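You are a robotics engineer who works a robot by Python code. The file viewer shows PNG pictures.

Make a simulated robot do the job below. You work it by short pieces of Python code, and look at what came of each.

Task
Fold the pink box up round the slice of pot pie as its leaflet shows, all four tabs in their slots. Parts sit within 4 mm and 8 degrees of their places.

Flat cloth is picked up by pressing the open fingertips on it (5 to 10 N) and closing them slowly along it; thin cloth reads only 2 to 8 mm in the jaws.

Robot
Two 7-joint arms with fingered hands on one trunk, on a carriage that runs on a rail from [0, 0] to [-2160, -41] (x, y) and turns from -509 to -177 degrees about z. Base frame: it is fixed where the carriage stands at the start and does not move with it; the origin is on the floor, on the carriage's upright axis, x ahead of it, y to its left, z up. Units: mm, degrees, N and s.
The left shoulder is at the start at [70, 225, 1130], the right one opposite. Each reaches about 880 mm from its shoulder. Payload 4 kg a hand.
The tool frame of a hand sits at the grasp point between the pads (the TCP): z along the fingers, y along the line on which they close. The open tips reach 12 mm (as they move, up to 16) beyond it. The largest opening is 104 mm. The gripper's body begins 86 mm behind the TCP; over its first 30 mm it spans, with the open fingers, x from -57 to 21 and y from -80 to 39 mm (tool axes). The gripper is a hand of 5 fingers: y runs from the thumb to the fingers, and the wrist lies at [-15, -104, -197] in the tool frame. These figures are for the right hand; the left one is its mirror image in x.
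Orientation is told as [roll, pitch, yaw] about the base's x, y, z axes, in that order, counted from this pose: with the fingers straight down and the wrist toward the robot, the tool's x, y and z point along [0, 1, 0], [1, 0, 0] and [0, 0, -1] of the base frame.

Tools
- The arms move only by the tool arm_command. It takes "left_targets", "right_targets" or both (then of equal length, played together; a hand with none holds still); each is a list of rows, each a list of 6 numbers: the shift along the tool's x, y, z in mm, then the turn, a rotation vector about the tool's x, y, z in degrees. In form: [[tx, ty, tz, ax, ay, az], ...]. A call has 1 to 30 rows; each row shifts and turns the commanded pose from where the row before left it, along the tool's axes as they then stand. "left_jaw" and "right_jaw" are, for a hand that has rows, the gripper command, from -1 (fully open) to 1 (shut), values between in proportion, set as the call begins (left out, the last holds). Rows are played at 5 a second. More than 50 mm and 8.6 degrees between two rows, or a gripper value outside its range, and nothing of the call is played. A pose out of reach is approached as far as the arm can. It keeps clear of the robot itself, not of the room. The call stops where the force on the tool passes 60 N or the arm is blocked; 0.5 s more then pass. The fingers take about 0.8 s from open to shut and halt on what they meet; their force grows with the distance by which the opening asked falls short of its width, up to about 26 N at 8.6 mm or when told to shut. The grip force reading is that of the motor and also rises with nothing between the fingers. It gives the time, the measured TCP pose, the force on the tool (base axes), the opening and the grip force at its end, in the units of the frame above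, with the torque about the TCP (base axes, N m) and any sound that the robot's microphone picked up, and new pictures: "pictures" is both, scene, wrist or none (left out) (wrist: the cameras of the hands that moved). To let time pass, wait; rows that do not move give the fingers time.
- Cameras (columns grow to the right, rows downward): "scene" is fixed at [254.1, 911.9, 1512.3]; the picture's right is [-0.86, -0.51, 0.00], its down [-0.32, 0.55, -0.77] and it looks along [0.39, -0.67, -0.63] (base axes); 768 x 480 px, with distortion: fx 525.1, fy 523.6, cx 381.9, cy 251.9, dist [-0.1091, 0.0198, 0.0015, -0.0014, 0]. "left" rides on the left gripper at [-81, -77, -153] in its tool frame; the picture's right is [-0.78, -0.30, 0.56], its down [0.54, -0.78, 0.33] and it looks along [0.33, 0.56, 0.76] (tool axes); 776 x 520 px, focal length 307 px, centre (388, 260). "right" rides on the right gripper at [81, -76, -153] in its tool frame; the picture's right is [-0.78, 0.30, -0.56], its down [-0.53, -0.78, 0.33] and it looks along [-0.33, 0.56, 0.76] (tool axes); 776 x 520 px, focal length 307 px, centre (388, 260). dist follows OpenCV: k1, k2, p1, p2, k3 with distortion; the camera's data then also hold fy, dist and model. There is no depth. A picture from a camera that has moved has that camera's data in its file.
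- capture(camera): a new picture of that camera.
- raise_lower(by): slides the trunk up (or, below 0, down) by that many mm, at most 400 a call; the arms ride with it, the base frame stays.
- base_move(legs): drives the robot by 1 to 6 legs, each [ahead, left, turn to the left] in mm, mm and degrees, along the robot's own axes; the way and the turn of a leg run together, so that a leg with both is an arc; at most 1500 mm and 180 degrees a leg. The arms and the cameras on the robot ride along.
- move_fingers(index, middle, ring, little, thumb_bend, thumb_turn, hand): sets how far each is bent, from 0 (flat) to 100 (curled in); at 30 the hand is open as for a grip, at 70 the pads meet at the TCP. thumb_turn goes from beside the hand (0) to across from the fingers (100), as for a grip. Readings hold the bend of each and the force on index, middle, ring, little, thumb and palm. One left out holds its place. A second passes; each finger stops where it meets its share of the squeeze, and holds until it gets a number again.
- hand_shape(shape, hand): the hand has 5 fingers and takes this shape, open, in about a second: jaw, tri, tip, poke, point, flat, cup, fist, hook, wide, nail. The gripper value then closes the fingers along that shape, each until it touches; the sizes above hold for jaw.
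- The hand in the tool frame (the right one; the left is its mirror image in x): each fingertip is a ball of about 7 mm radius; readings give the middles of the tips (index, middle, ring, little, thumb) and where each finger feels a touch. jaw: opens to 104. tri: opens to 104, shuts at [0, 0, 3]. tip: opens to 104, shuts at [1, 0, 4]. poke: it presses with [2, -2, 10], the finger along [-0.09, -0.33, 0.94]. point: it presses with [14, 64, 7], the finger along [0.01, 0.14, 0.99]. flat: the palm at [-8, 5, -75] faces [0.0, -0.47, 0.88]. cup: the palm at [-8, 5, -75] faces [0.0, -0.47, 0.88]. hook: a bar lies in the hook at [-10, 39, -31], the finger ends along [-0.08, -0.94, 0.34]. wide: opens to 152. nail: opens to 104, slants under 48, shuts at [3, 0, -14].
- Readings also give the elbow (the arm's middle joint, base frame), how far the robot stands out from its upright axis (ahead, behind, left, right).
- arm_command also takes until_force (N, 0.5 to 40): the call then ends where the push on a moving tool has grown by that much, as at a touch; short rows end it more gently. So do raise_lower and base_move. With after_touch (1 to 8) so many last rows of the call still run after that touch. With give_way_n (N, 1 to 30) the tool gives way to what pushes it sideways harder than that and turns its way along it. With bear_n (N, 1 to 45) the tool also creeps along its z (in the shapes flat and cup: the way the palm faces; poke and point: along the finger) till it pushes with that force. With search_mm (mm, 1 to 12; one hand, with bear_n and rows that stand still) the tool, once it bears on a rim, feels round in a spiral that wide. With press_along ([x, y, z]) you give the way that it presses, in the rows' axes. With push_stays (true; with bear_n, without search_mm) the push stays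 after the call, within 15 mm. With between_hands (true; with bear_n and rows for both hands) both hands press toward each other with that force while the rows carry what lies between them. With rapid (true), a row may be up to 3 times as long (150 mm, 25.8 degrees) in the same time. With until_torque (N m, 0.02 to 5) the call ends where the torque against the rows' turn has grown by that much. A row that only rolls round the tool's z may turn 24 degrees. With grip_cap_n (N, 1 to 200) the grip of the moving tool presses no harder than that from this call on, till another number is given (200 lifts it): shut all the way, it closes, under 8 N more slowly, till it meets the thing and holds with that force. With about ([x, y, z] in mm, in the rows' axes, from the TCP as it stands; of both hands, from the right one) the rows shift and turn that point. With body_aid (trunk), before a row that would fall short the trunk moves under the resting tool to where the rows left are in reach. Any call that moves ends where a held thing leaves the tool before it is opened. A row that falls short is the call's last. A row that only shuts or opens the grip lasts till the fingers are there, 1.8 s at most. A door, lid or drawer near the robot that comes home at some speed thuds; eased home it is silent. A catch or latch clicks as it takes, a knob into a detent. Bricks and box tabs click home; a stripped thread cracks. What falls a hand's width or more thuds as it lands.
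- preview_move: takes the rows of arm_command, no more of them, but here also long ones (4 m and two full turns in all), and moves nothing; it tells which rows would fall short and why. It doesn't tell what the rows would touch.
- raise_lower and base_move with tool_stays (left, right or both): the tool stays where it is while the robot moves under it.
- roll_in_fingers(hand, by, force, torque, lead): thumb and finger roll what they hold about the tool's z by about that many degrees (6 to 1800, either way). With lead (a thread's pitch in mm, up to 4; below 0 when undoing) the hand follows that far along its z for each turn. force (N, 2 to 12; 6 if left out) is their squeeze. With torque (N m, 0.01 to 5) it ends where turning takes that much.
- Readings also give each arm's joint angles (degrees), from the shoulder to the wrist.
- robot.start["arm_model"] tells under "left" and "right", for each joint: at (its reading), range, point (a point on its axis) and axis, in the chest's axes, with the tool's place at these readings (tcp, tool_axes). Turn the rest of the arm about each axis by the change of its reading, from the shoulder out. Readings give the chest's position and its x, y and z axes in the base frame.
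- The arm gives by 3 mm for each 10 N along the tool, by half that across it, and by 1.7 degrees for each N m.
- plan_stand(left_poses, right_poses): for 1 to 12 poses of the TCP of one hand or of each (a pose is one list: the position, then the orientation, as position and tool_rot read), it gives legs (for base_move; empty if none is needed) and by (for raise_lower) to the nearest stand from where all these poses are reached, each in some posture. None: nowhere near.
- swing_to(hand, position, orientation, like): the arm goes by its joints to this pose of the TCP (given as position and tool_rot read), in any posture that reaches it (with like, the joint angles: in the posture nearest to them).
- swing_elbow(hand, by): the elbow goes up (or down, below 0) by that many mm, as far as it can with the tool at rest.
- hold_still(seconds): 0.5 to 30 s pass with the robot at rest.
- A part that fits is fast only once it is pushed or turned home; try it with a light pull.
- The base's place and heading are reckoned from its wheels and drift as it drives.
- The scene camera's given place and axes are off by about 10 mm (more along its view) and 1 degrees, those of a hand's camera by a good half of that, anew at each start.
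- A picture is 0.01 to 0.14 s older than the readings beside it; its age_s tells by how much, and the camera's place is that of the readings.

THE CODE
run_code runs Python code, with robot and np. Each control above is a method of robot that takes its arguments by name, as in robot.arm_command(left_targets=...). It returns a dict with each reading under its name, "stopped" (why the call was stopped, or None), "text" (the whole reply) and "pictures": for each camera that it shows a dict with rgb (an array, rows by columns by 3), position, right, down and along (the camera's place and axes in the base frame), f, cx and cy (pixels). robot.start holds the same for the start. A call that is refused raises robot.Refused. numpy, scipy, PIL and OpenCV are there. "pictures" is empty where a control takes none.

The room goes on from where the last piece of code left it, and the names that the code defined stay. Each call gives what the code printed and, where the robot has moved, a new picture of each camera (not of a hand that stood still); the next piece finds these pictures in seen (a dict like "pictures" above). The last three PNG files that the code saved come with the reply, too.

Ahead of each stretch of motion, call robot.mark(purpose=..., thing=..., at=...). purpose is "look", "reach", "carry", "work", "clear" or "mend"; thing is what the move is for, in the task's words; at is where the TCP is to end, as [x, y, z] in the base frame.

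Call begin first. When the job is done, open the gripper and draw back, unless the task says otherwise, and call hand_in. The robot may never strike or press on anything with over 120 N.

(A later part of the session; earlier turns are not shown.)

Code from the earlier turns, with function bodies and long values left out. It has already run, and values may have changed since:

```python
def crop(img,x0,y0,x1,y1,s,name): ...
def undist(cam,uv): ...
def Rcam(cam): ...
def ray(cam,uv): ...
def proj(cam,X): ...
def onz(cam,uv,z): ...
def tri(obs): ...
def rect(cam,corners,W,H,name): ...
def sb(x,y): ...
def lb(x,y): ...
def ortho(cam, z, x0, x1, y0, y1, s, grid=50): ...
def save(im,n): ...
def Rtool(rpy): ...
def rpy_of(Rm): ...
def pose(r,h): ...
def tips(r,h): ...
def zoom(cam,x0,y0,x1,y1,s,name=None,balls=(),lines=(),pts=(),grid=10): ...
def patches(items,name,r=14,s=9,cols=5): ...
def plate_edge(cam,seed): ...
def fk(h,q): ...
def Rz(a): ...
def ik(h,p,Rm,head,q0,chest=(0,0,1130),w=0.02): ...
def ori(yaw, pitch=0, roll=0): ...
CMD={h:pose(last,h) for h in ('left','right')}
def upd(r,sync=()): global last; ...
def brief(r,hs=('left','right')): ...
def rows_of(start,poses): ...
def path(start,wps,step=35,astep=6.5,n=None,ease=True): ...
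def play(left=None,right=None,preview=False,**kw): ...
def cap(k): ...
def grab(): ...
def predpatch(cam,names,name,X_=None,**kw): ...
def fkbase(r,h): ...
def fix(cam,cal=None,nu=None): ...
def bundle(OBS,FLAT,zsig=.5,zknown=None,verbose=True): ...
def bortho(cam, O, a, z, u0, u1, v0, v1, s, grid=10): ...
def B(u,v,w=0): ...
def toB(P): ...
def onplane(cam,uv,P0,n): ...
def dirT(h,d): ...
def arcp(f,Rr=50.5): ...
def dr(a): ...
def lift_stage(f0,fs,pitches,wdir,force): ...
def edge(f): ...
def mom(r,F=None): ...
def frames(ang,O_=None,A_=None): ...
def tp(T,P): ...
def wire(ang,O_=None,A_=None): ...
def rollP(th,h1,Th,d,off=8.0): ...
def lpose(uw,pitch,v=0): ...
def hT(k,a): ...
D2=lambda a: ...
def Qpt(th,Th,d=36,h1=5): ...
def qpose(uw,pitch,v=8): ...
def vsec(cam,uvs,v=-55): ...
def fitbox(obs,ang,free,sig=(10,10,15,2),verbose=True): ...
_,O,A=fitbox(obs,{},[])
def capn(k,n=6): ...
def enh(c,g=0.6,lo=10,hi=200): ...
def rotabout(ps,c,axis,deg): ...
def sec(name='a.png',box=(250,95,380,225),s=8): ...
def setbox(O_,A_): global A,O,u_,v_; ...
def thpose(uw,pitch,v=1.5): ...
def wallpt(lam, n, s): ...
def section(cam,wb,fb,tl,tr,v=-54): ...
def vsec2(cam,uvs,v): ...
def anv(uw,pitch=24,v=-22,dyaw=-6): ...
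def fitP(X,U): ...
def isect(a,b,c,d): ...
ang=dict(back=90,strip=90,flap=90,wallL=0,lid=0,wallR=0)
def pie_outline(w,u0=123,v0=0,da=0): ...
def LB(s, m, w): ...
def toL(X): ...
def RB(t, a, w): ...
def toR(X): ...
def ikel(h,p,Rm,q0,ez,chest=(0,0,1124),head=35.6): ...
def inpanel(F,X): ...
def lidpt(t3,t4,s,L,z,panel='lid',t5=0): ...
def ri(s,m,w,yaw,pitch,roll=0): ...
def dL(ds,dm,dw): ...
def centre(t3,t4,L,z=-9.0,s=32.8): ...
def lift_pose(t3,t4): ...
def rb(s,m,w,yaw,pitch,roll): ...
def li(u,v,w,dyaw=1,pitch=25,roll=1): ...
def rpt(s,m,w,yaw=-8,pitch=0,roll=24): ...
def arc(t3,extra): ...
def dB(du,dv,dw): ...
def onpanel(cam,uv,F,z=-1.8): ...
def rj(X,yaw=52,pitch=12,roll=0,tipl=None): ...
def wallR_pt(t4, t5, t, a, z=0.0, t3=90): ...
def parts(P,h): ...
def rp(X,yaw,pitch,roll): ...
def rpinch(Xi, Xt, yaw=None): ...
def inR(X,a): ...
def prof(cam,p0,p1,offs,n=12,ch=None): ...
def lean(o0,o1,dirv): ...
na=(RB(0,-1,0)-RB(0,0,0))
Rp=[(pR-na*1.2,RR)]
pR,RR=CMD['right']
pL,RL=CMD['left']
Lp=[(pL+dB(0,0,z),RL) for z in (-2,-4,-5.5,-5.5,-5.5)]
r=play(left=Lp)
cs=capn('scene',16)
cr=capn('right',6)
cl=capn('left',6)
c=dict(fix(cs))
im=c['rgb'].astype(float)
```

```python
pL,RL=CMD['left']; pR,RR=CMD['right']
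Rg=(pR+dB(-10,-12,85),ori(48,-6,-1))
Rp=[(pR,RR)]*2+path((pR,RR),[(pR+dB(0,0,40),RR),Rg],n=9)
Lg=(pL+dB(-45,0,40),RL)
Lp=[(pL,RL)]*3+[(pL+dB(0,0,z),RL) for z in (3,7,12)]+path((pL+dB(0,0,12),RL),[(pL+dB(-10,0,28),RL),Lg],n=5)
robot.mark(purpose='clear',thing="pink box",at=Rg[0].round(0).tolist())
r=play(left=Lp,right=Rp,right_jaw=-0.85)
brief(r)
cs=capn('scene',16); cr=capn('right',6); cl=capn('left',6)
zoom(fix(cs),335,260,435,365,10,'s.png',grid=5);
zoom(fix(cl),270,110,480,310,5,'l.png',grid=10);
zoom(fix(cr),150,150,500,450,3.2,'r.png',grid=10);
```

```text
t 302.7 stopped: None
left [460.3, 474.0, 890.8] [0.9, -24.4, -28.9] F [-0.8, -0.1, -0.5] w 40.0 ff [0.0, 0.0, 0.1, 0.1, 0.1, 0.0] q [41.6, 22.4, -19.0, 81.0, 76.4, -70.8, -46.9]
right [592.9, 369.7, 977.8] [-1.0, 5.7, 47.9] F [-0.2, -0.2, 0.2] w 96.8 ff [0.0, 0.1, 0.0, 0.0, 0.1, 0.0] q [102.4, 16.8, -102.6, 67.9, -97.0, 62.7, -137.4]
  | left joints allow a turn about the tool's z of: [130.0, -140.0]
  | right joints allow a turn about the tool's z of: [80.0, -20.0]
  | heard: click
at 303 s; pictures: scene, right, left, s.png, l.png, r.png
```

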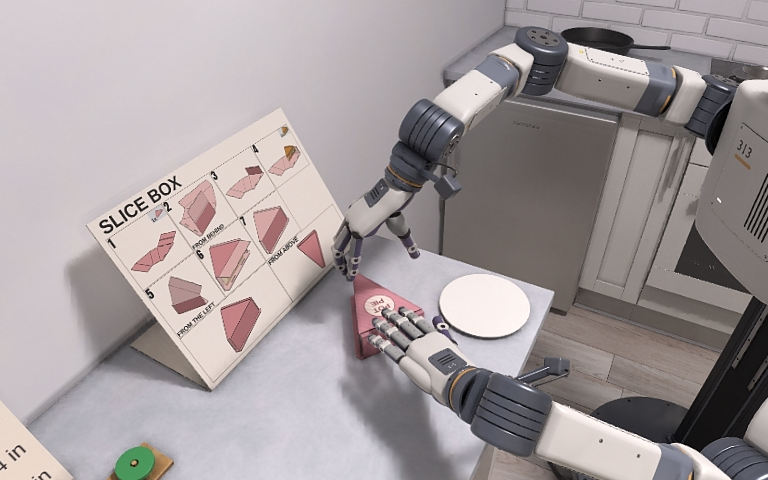

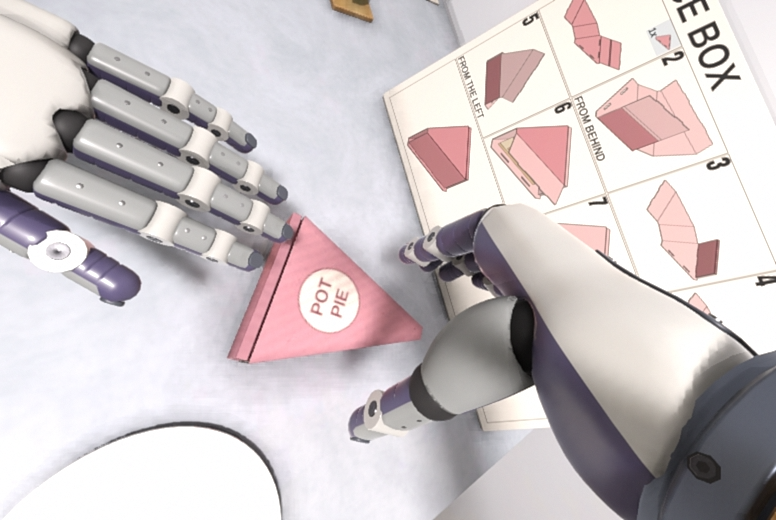

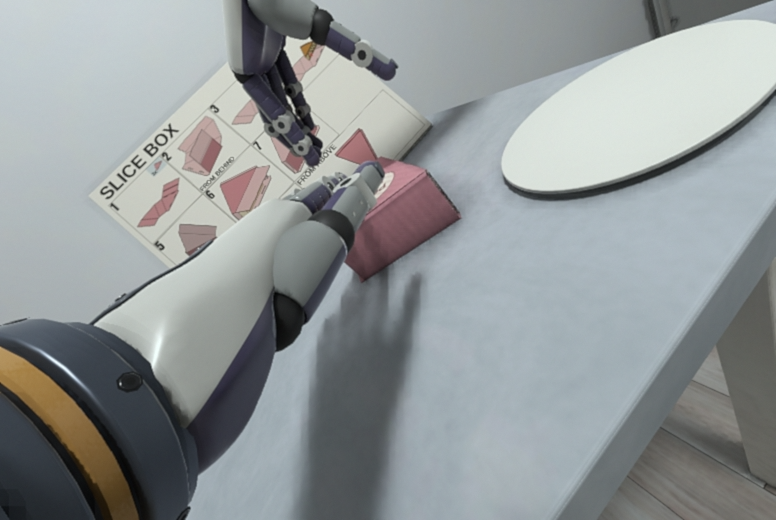

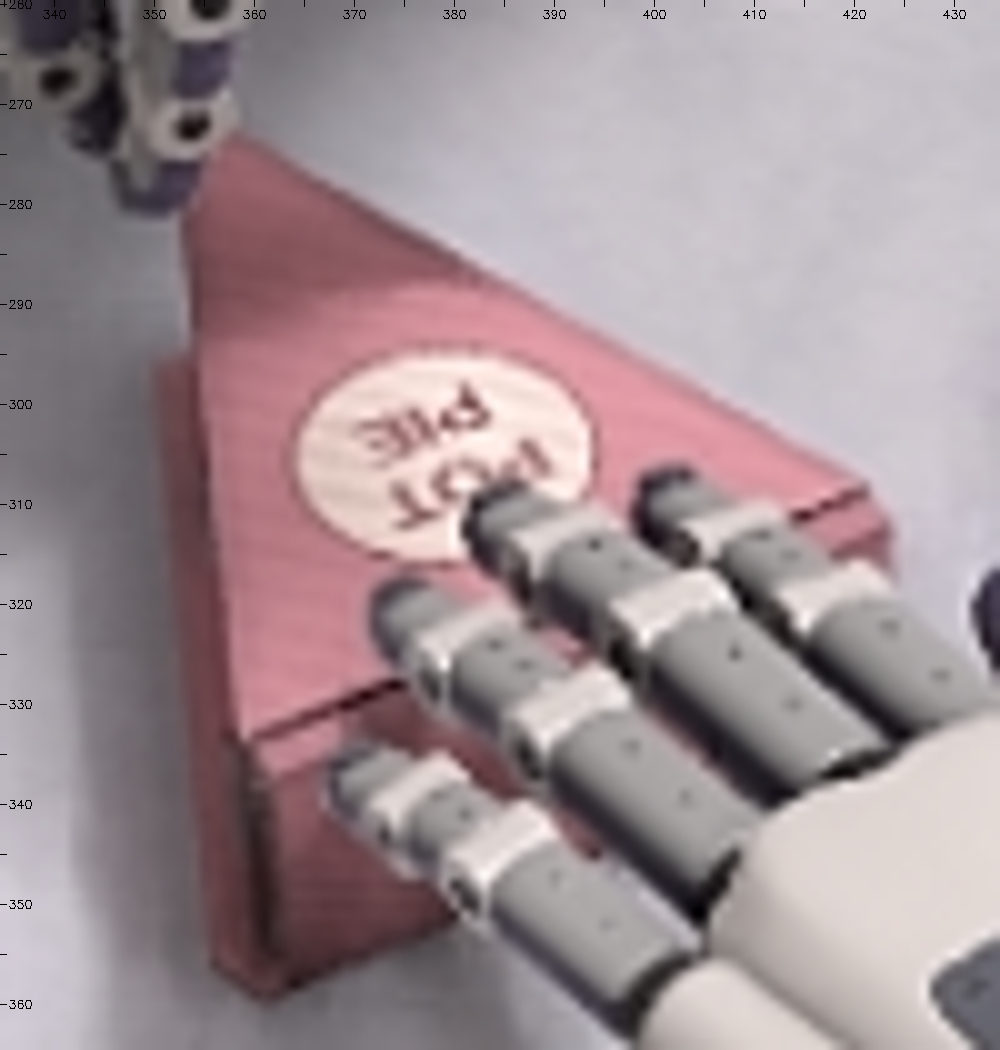

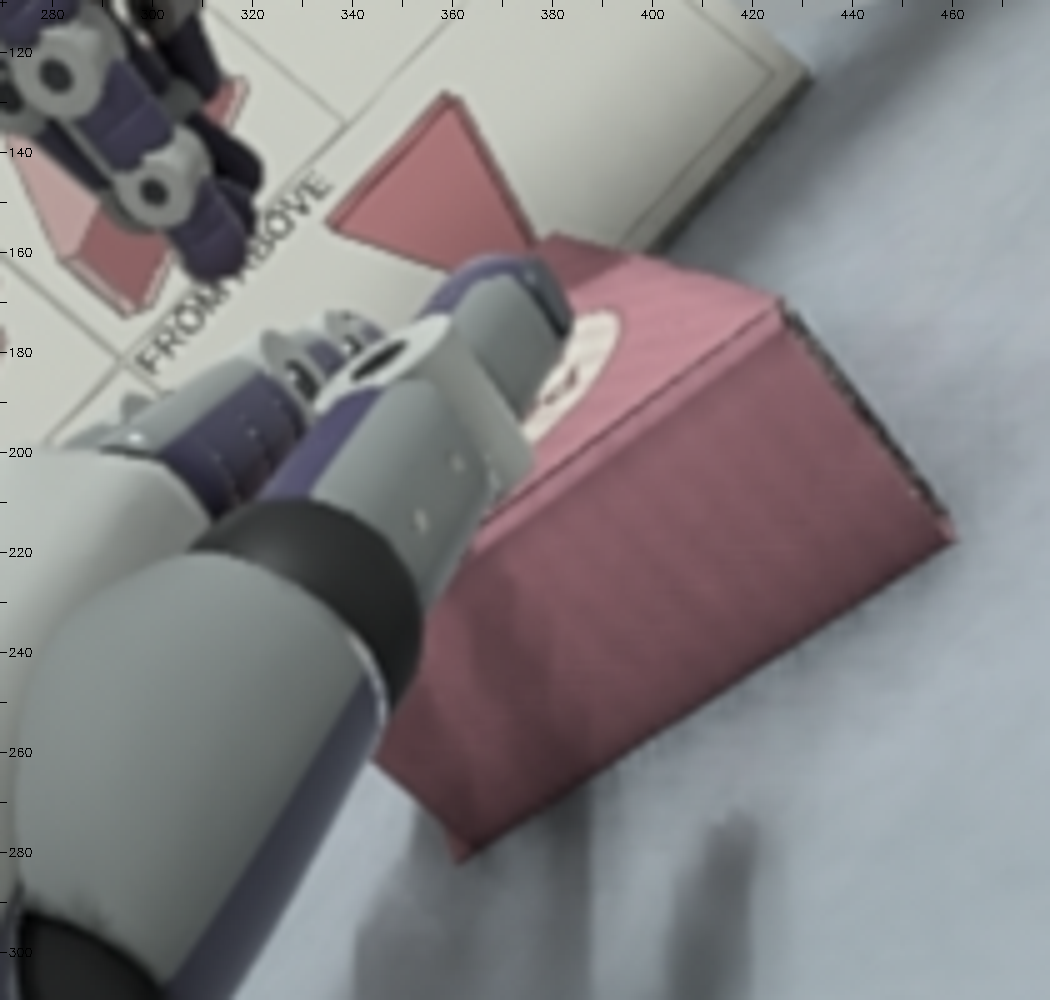

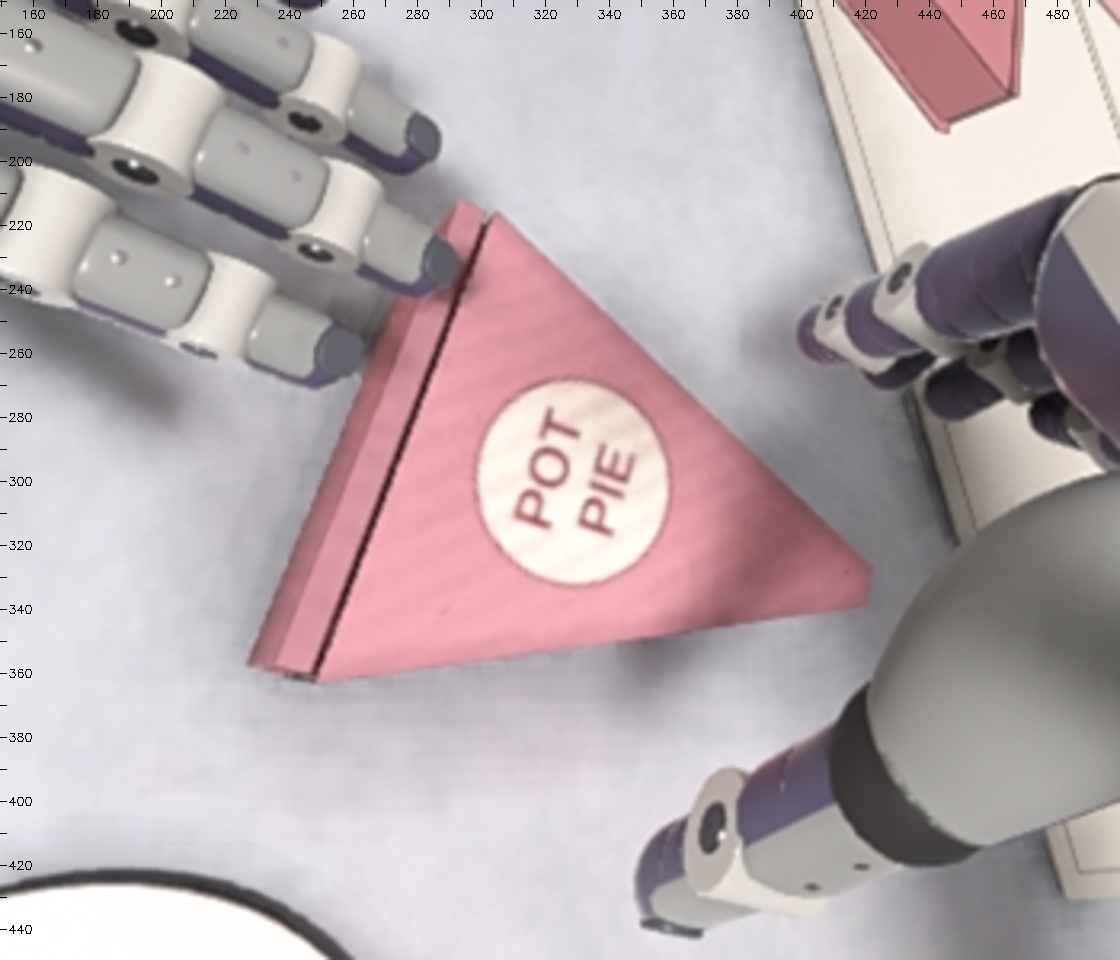

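```python
obs=[(cs,(421.3,308.3),'lid',(26.5,-102.1,-1.8)),(cs,(358.5,333),'lid',(103,-184,-1.8)),(cs,(361,354.8),'wallR',(147.3,-205.5,-0.9)),
     (cs,(361.3,359.8),'floor',(0,59.5,-1)),(cs,(356,356),'floor',(11.5,63.5,-1)),(cs,(350,296),'floor',(141,12.5)),(cs,(358,272.3),'lid',(155.5,-51.6,-1.8)),
     (cs,(423.5,312.5),'strip',(-49.5,-54,-1.8)),(cs,(361,337),'strip',(-49.5,54,-1.8)),
     (cr,(249,362.5),'lid',(26.5,-102.1,-1.8)),(cr,(304.5,216),'lid',(103,-184,-1.8)),(cr,(422,327),'lid',(163,-59.5,-1.8)),(cr,(420.5,338.5),'lid',(155.5,-51.6,-1.8)),
     (cr,(227,357),'floor',(-0.9,-56)),(cr,(293,212.5),'strip',(-49.5,54,-1.8)),
     (cl,(425,168.5),'lid',(26.5,-102.1,-1.8)),(cl,(380.5,156),'lid',(155.5,-51.6,-1.8)),(cl,(461,217.5),'floor',(-0.9,-56,-1)),(cl,(361.5,282.5),'floor',(0,59.5,-1))]
a4,O4,A4=fitbox(obs,dict(ang,wallL=90,lid=90,wallR=90),['wallL','lid','wallR','back'],sig=(5,5,3,0.7))
setbox(O4,A4)
print([toR(wallR_pt(a4['lid'],a4['wallR'],t,49.5,0.9,t3=a4['wallL'])).round(1) for t in (0,35,100,138)])
a1=dict(ang,wallL=90,lid=90,wallR=90)
zoom(fix(cs),335,260,435,365,10,'s.png',grid=5,lines=wire(a1));
zoom(fix(cr),200,190,440,380,4.8,'r.png',grid=10,lines=wire(a1));
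c=dict(fix(cs)); im=c['rgb'].astype(float); c['rgb']=np.clip((im-30)*2.0,0,255).astype(np.uint8)
zoom(c,342,286,378,364,14,'s2.png',grid=2);
# lid against back wall top, along the gap
for cam,nm in ((cs,'scene'),(cr,'right')):
    pass
for nm,ps,pr_ in (('lid L',(421.3,308.3),(249,362.5)),('lid R',(358.5,333),(304.5,216)),('apex L',(358,272.3),(420.5,338.5)),('ridge R back',(361,337),(293,212.5))):
    c1,c2=fix(cs),fix(cr); d1=ray(c1,[ps])[0]; d2=ray(c2,[pr_])[0]
    M=np.eye(3)*2-np.outer(d1,d1)-np.outer(d2,d2); b=(np.eye(3)-np.outer(d1,d1))@c1['position']+(np.eye(3)-np.outer(d2,d2))@c2['position']
    print(nm,toB(np.linalg.solve(M,b)).round(1))
```

```text
{'back': 89.7, 'strip': 90.0, 'flap': 90.0, 'wallL': 89.8, 'lid': 90.0, 'wallR': 92.3} [542.7 420.1 861.1] -31.47 res [[-0.5, -0.1], [-0.7, 0.5], [0.0, 0.1], [-1.0, 0.1], [-1.2, -0.0], [-0.9, -0.1], [-0.7, 0.7], [-1.0, -0.4], [0.7, 0.3], [-0.0, 0.8], [0.6, 0.0], [-0.1, -0.1], [-0.7, 0.5], [-1.7, 1.3], [-0.3, 0.4], [0.6, 0.6], [-0.5, 0.1], [-0.6, 0.1], [-0.8, -0.6]]
[array([ 0.4, -1.9, -0.5]), array([35.4, -1.9, -0.6]), array([100.4,  -2.1,  -0.8]), array([138.4,  -2.2,  -0.9])]
lid L [  8.  -56.1  49.6]
lid R [ 8.4 54.9 51.1]
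apex L [135.5  -6.   52.5]
ridge R back [ 0.  54.5 49.6]
at 303 s; pictures: s.png, r.png, s2.png
```

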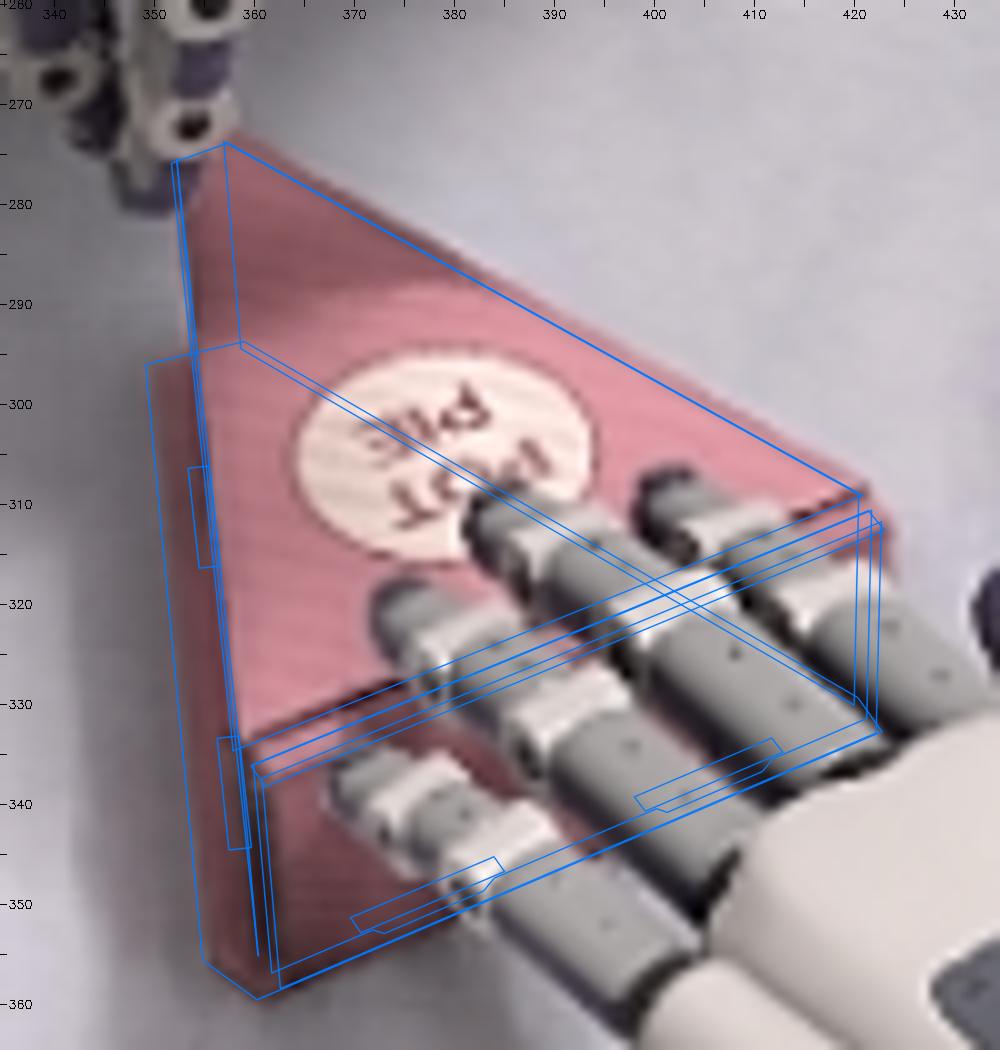

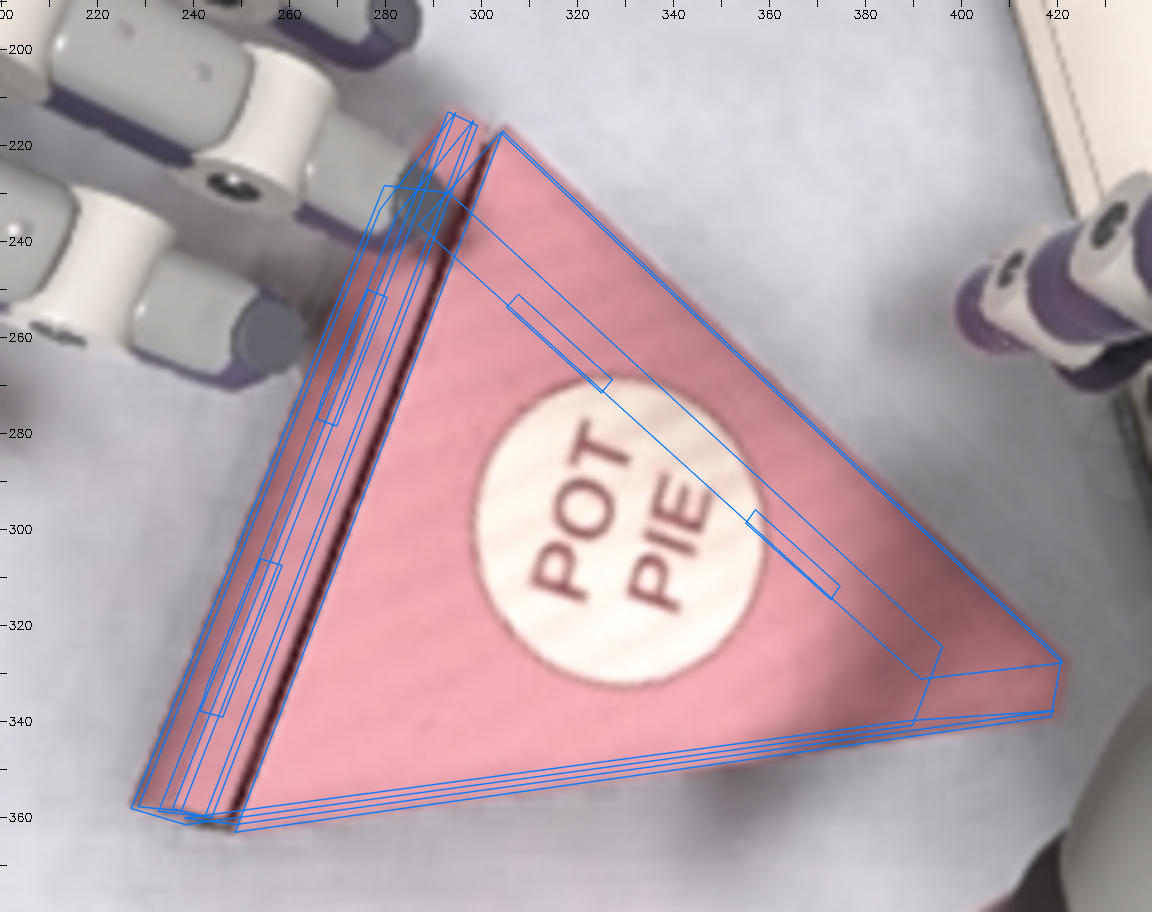

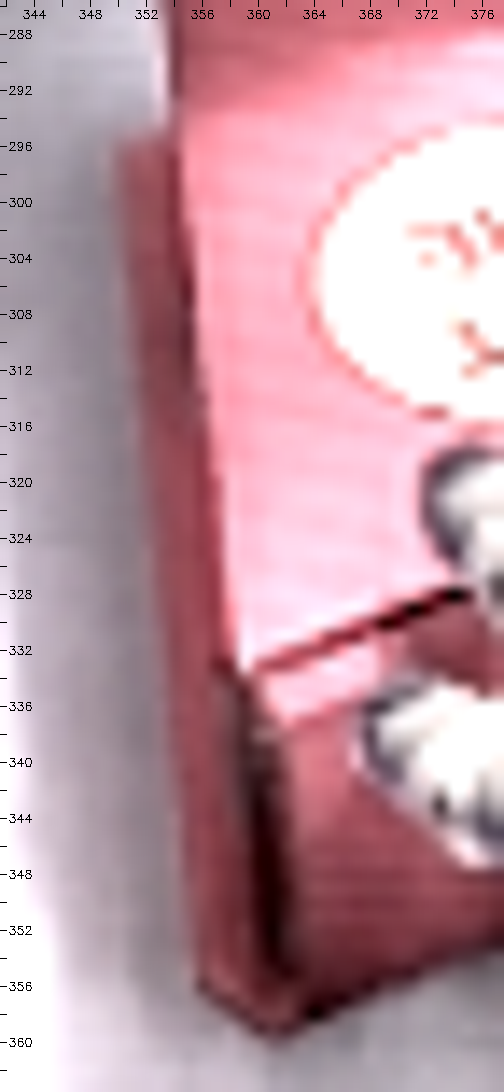

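```python
cl=capn('left',20); cr=capn('right',12)
zoom(fix(cl),355,155,440,230,13,'l.png',grid=5);
offs=np.arange(-7,7.01,0.5)
pr,d,nn=prof(cl,(370,211),(420,173.8),offs,n=6)
print(offs)
for p in pr: print(p[:,0].round(0).astype(int))
print([toB(onz(fix(cl),q,O[2]+50)).round(0) for q in ((370,211),(420,173.8))])
pr,d,nn=prof(cr,(250.5,355),(300,221),offs,n=7)
print()
for p in pr: print(p[:,0].round(0).astype(int))
```

```text
[-7.  -6.5 -6.  -5.5 -5.  -4.5 -4.  -3.5 -3.  -2.5 -2.  -1.5 -1.  -0.5  0.   0.5  1.   1.5  2.   2.5  3.   3.5  4.   4.5  5.   5.5  6.   6.5  7. ]
[121 119 118 120 127 138 150 160 164 166 163 153 135 121 119 124 122 114 108 108 109 111 111 110 107 105 103 100  98]
[124 122 121 123 130 141 151 158 161 163 162 154 137 125 134 157 177 184 183 180 177 174 171 168 163 159 159 165 174]
[122 120 120 122 128 137 146 153 157 160 160 153 139 127 135 159 180 189 191 189 188 186 184 183 182 181 179 176 172]
[129 127 127 129 136 146 157 163 166 168 168 162 147 135 140 161 181 191 192 191 190 190 189 187 186 186 185 186 187]
[129 127 125 127 133 143 154 161 164 166 166 162 150 139 144 164 182 191 193 193 192 191 189 188 188 188 189 189 190]
[124 122 121 123 129 140 152 162 167 170 170 165 153 142 146 164 181 188 189 188 186 184 182 180 178 177 176 175 175]
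[array([[ 7.,  3., 50.]]), array([[  6., -51.,  50.]])]

[229 230 231 232 232 233 233 234 235 236 236 226 197 151 101  69  71 105 151 188 210 218 219 218 218 218 218 218 218]
[241 240 239 238 237 236 236 237 239 241 237 215 173 121  78  65  88 130 172 201 215 218 217 215 215 215 214 214 214]
[238 238 238 237 237 236 236 238 240 240 230 199 150 101  73  80 115 159 193 210 216 216 215 215 215 216 216 215 215]
[235 235 234 234 233 232 231 232 233 229 211 173 124  83  71  92 133 172 199 211 213 213 212 212 211 211 211 211 211]
[234 235 234 234 234 234 234 236 236 228 202 157 108  75  76 108 150 182 198 202 201 199 198 197 195 194 192 191 189]
[213 212 211 209 207 203 198 194 192 184 162 127  93  72  71  85 103 118 126 128 129 128 126 124 123 123 123 123 122]
[220 221 222 223 224 225 226 227 221 203 168 127 100  99 120 152 181 198 203 204 203 203 203 203 203 203 203 203 204]
at 303 s; pictures: l.png
```

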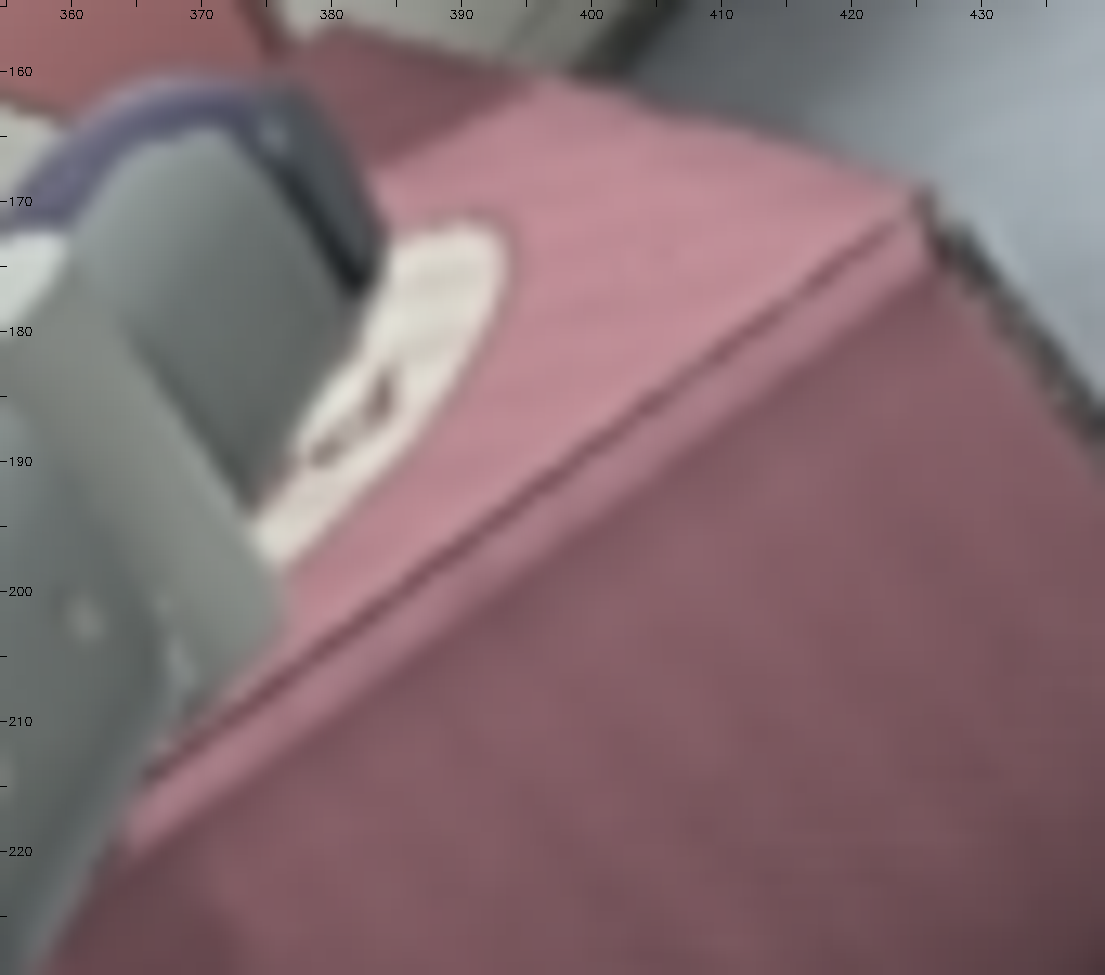

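```python
pL,RL=CMD['left']; pR,RR=CMD['right']
L1=(pL+dB(-25,15,70),RL); L2=(pL+dB(-50,45,115),ori(-22,20,1))
R1=(pR+dB(-12,-30,45),ori(38,0,0)); R2=(pR+dB(-35,-95,75),ori(25,5,0))
Lp=path(CMD['left'],[L1,L2],n=10); Rp=path(CMD['right'],[R1,R2],n=10)
pv=robot.preview_move(left_targets=rows_of(CMD['left'],Lp),right_targets=rows_of(CMD['right'],Rp)); print(pv['text'][:200])
if 'every row is in reach' in pv['text']:
    robot.mark(purpose='clear',thing="pink box",at=R2[0].round(0).tolist())
    r=play(left=Lp[:5],right=Rp[:5],right_jaw=-1); brief(r)
    r=play(left=Lp[5:],right=Rp[5:],left_jaw=-1); brief(r)
    cs=capn('scene',16)
    zoom(fix(cs),335,260,435,365,10,'s.png',grid=5);
```

```text
every row is in reach
left fingertips at the last pose, as now bent (base frame): [[514.0, 497.0, 1062.0], [531.0, 514.0, 1060.0], [531.0, 538.0, 1062.0], [515.0, 568.0, 1066.0], [460.0, 485.0, 1068.0
t 304.1 stopped: None
left [447.6, 496.5, 952.5] [0.9, -24.3, -28.9] F [-0.3, -1.1, 0.0] w 40.0 ff [0.0, 0.1, 0.0, 0.0, 0.1, 0.0] q [47.4, 25.1, -17.4, 81.6, 78.8, -76.3, -43.0]
right [562.9, 347.7, 1027.5] [0.1, -0.6, 36.8] F [-0.5, -0.8, -0.6] w 103.6 ff [0.0, 0.0, 0.0, 0.0, 0.0, 0.0] q [110.0, 21.0, -104.0, 83.6, -104.9, 67.9, -113.4]
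  | left joints allow a turn about the tool's z of: [130.0, -200.0]
  | right joints allow a turn about the tool's z of: [90.0, -40.0]
t 305.6 stopped: None
left [441.5, 537.6, 1006.8] [1.0, -19.8, -22.0] F [-0.5, 0.0, -0.2] w 0.1 ff [0.0, 0.0, 0.0, 0.1, 0.1, 0.1] q [55.8, 27.6, -18.5, 79.4, 74.8, -80.5, -34.7]
right [512.5, 306.9, 1053.9] [0.4, -5.1, 25.0] F [0.1, 0.2, -0.8] w 103.6 ff [0.2, 0.0, 0.0, 0.0, 0.0, 0.0] q [117.6, 22.8, -105.8, 99.8, -108.3, 78.6, -89.9]
  | left joints allow a turn about the tool's z of: [80.0, -110.0]
  | right joints allow a turn about the tool's z of: [120.0, -60.0]
at 306 s; pictures: scene, right, left, s.png
```

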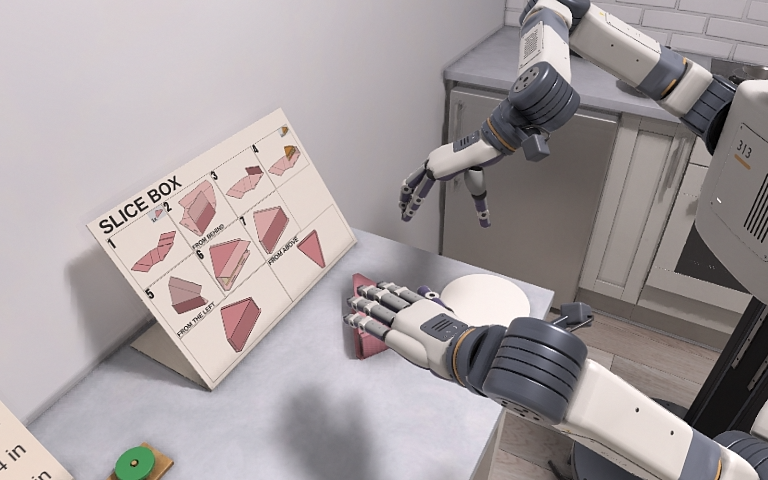

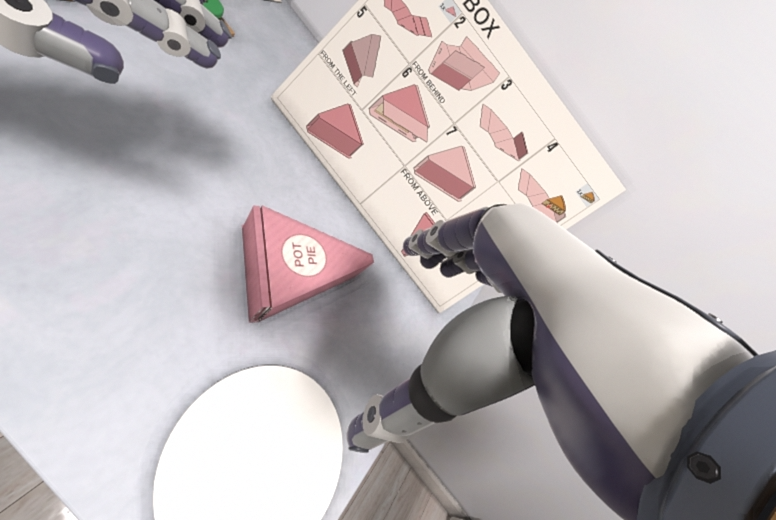

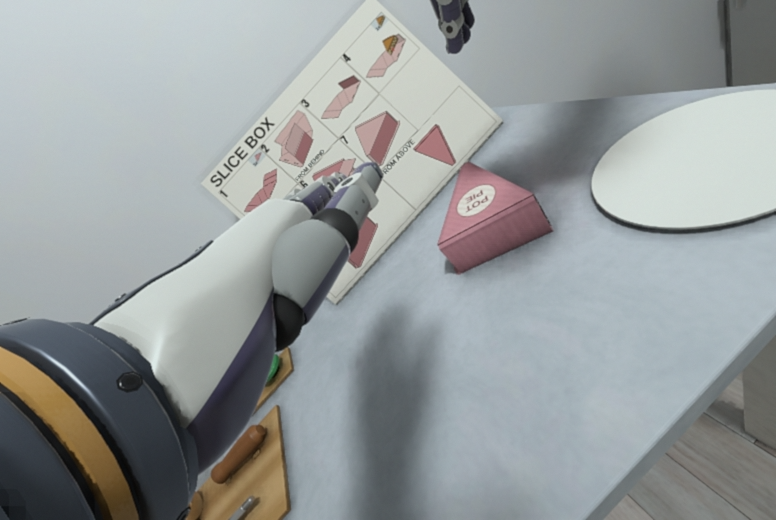

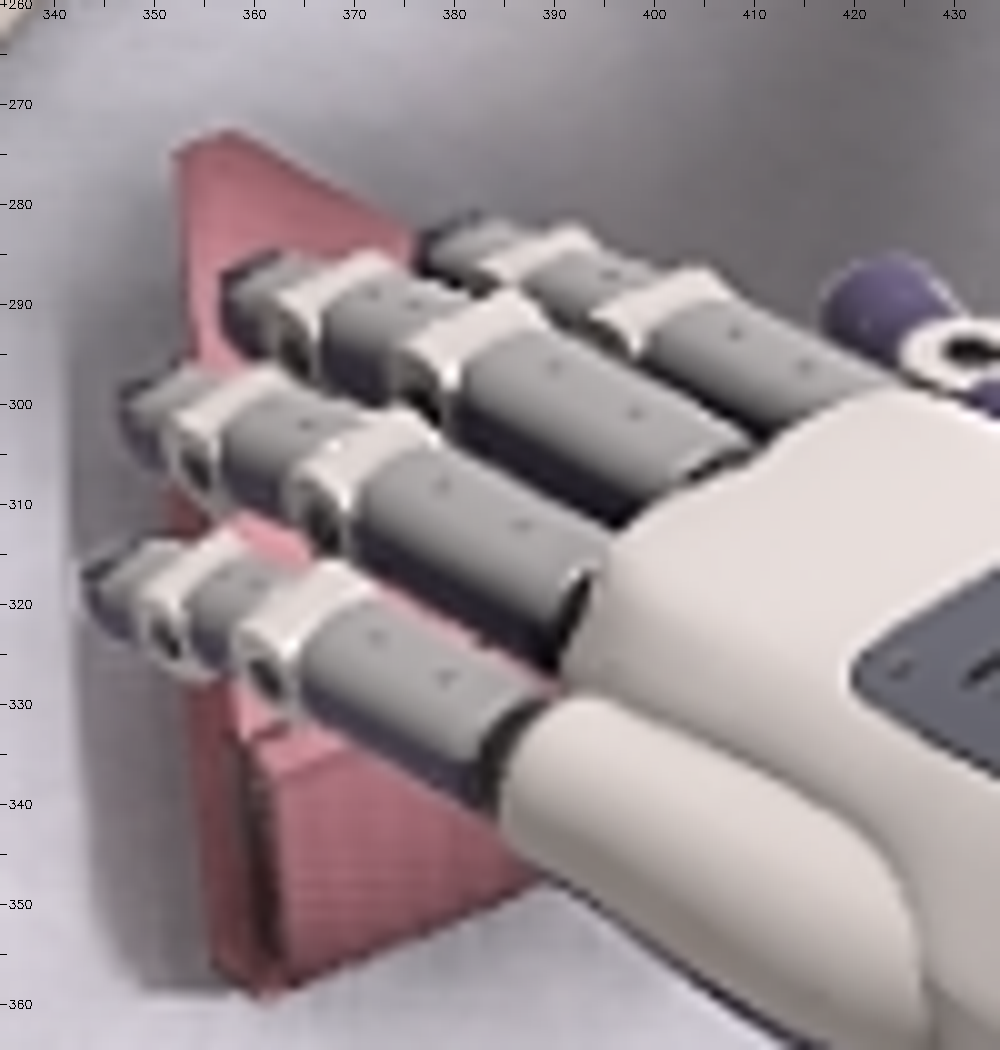

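```python
r=upd(robot.hold_still(seconds=3)); brief(r); print(r['left_shape'],r['left_bend'])
cr=capn('right',20); cl=capn('left',20)
zoom(fix(cr),232,195,385,335,7.5,'r.png',grid=10);
zoom(fix(cl),428,152,562,282,8,'l.png',grid=10);
zoom(fix(cr),240,285,290,330,20,'r2.png',grid=5);
```

```text
t 308.6 stopped: None
left [441.5, 537.6, 1006.6] [1.0, -19.8, -22.2] F [-0.6, -0.7, 0.5] w 0.1 ff [0.1, 0.0, 0.0, 0.1, 0.0, 0.0] q [55.8, 27.6, -18.5, 79.4, 74.8, -80.5, -34.8]
right [512.5, 307.1, 1053.8] [0.3, -5.1, 25.0] F [-0.7, -0.1, 0.6] w 103.6 ff [0.1, 0.0, 0.0, 0.0, 0.1, 0.0] q [117.6, 22.7, -105.8, 99.7, -108.2, 78.6, -90.1]
  | left_mean force: [0.11, -0.09, -0.05]
  | right_mean force: [-0.02, 0.02, -0.01]
flat [0.0, 0.0, 0.0, 1.0, 70.0, 0.0]
at 309 s; pictures: scene, r.png, l.png, r2.png
```

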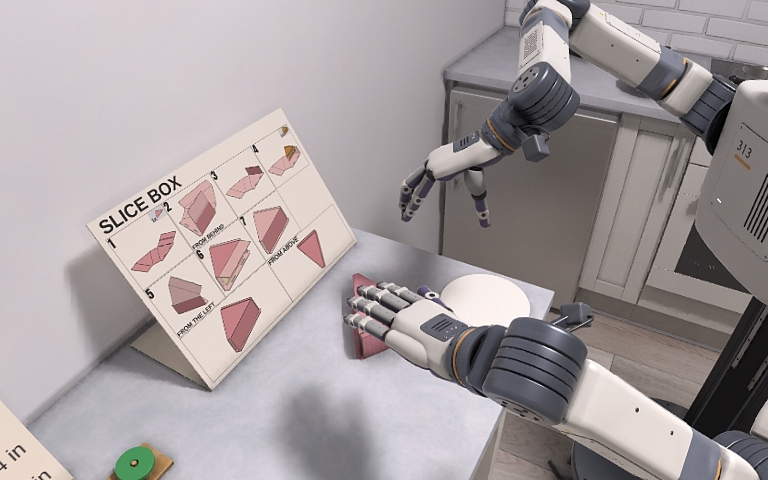

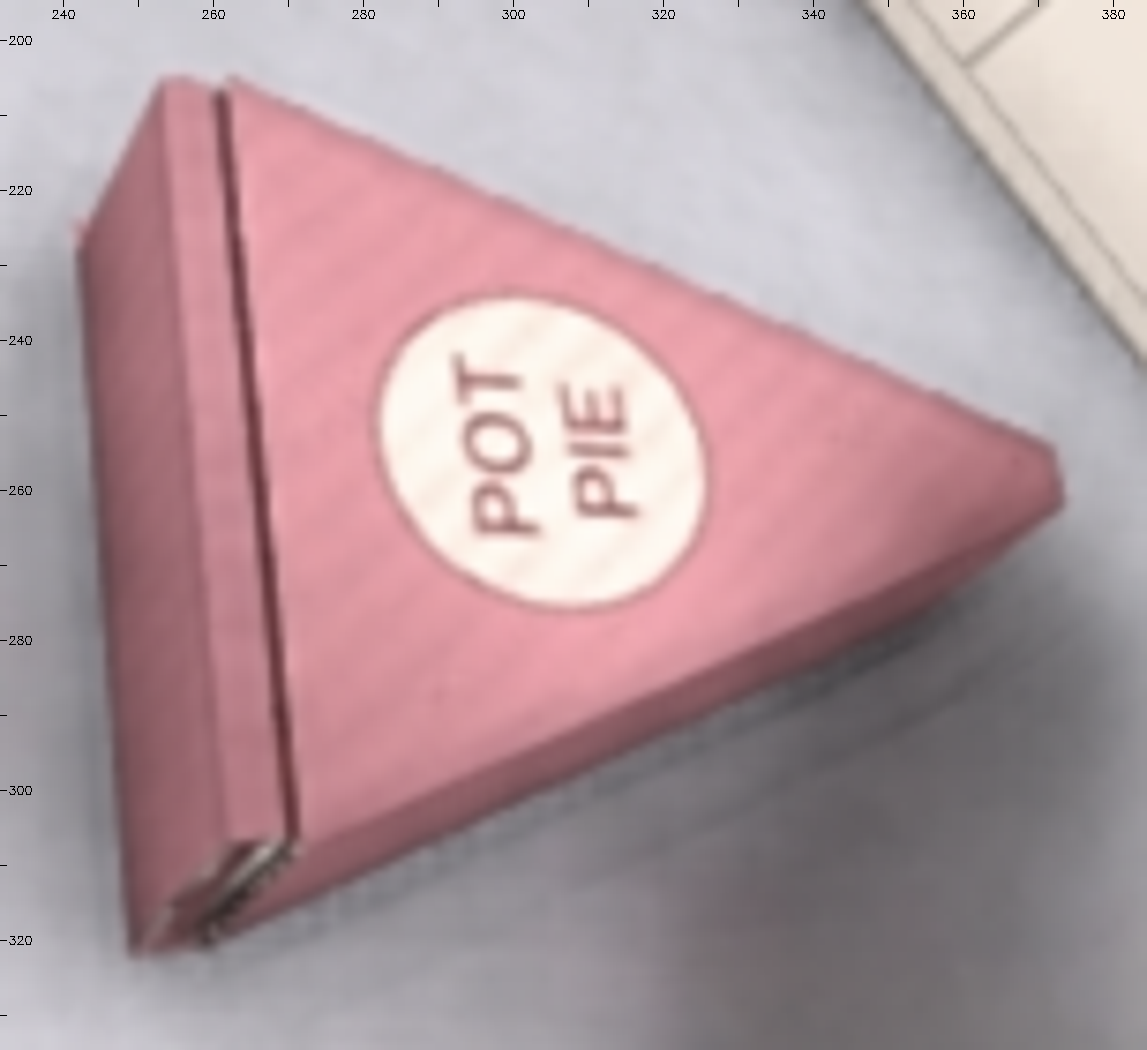

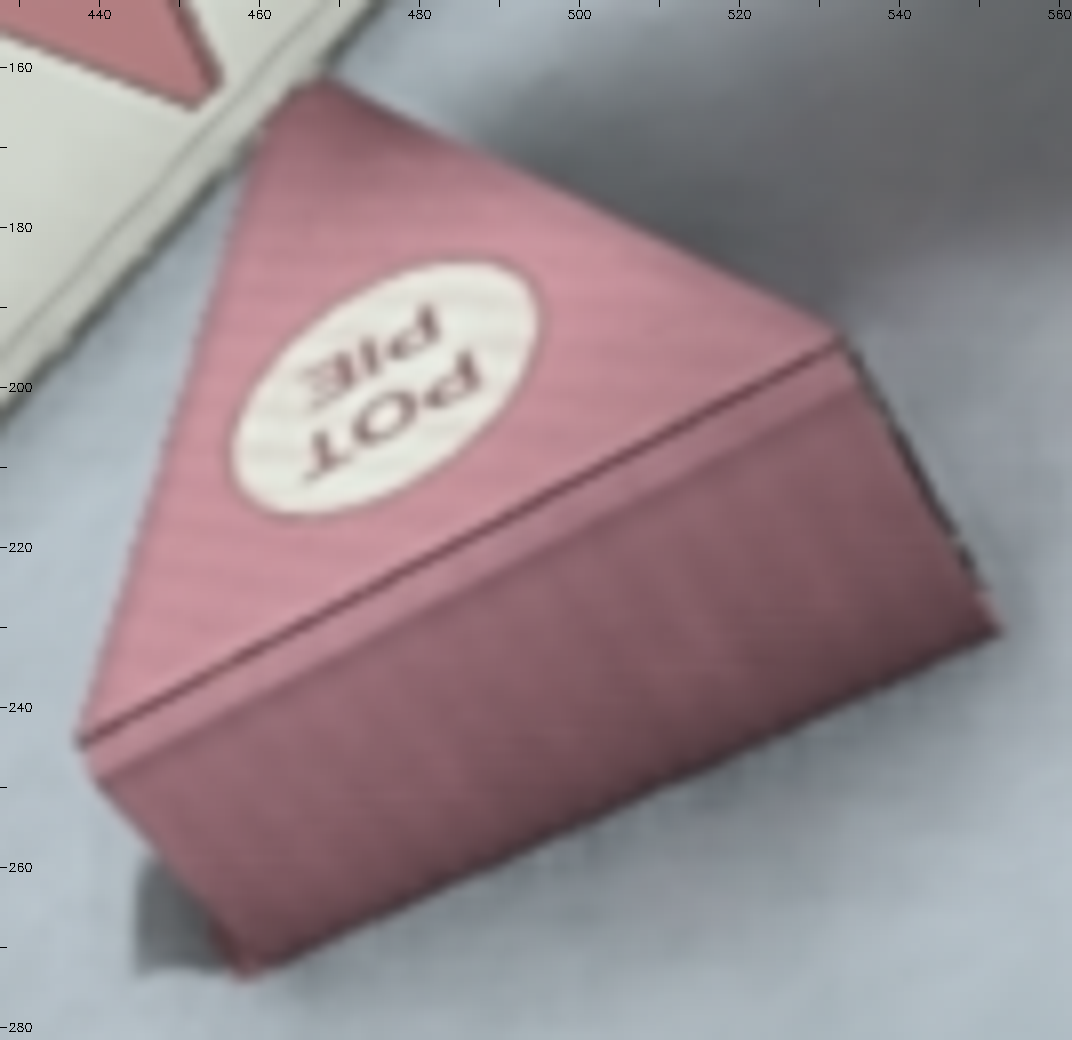

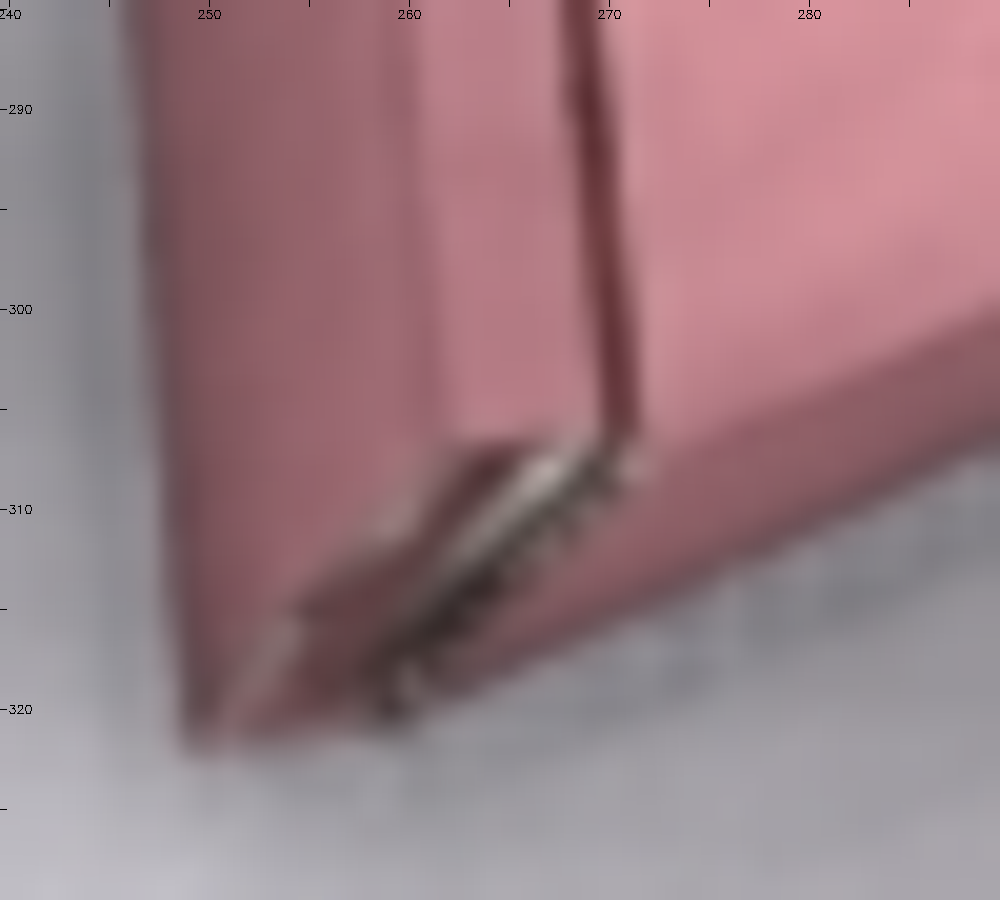

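Request:
hand_in()

```text
Handed in.
```

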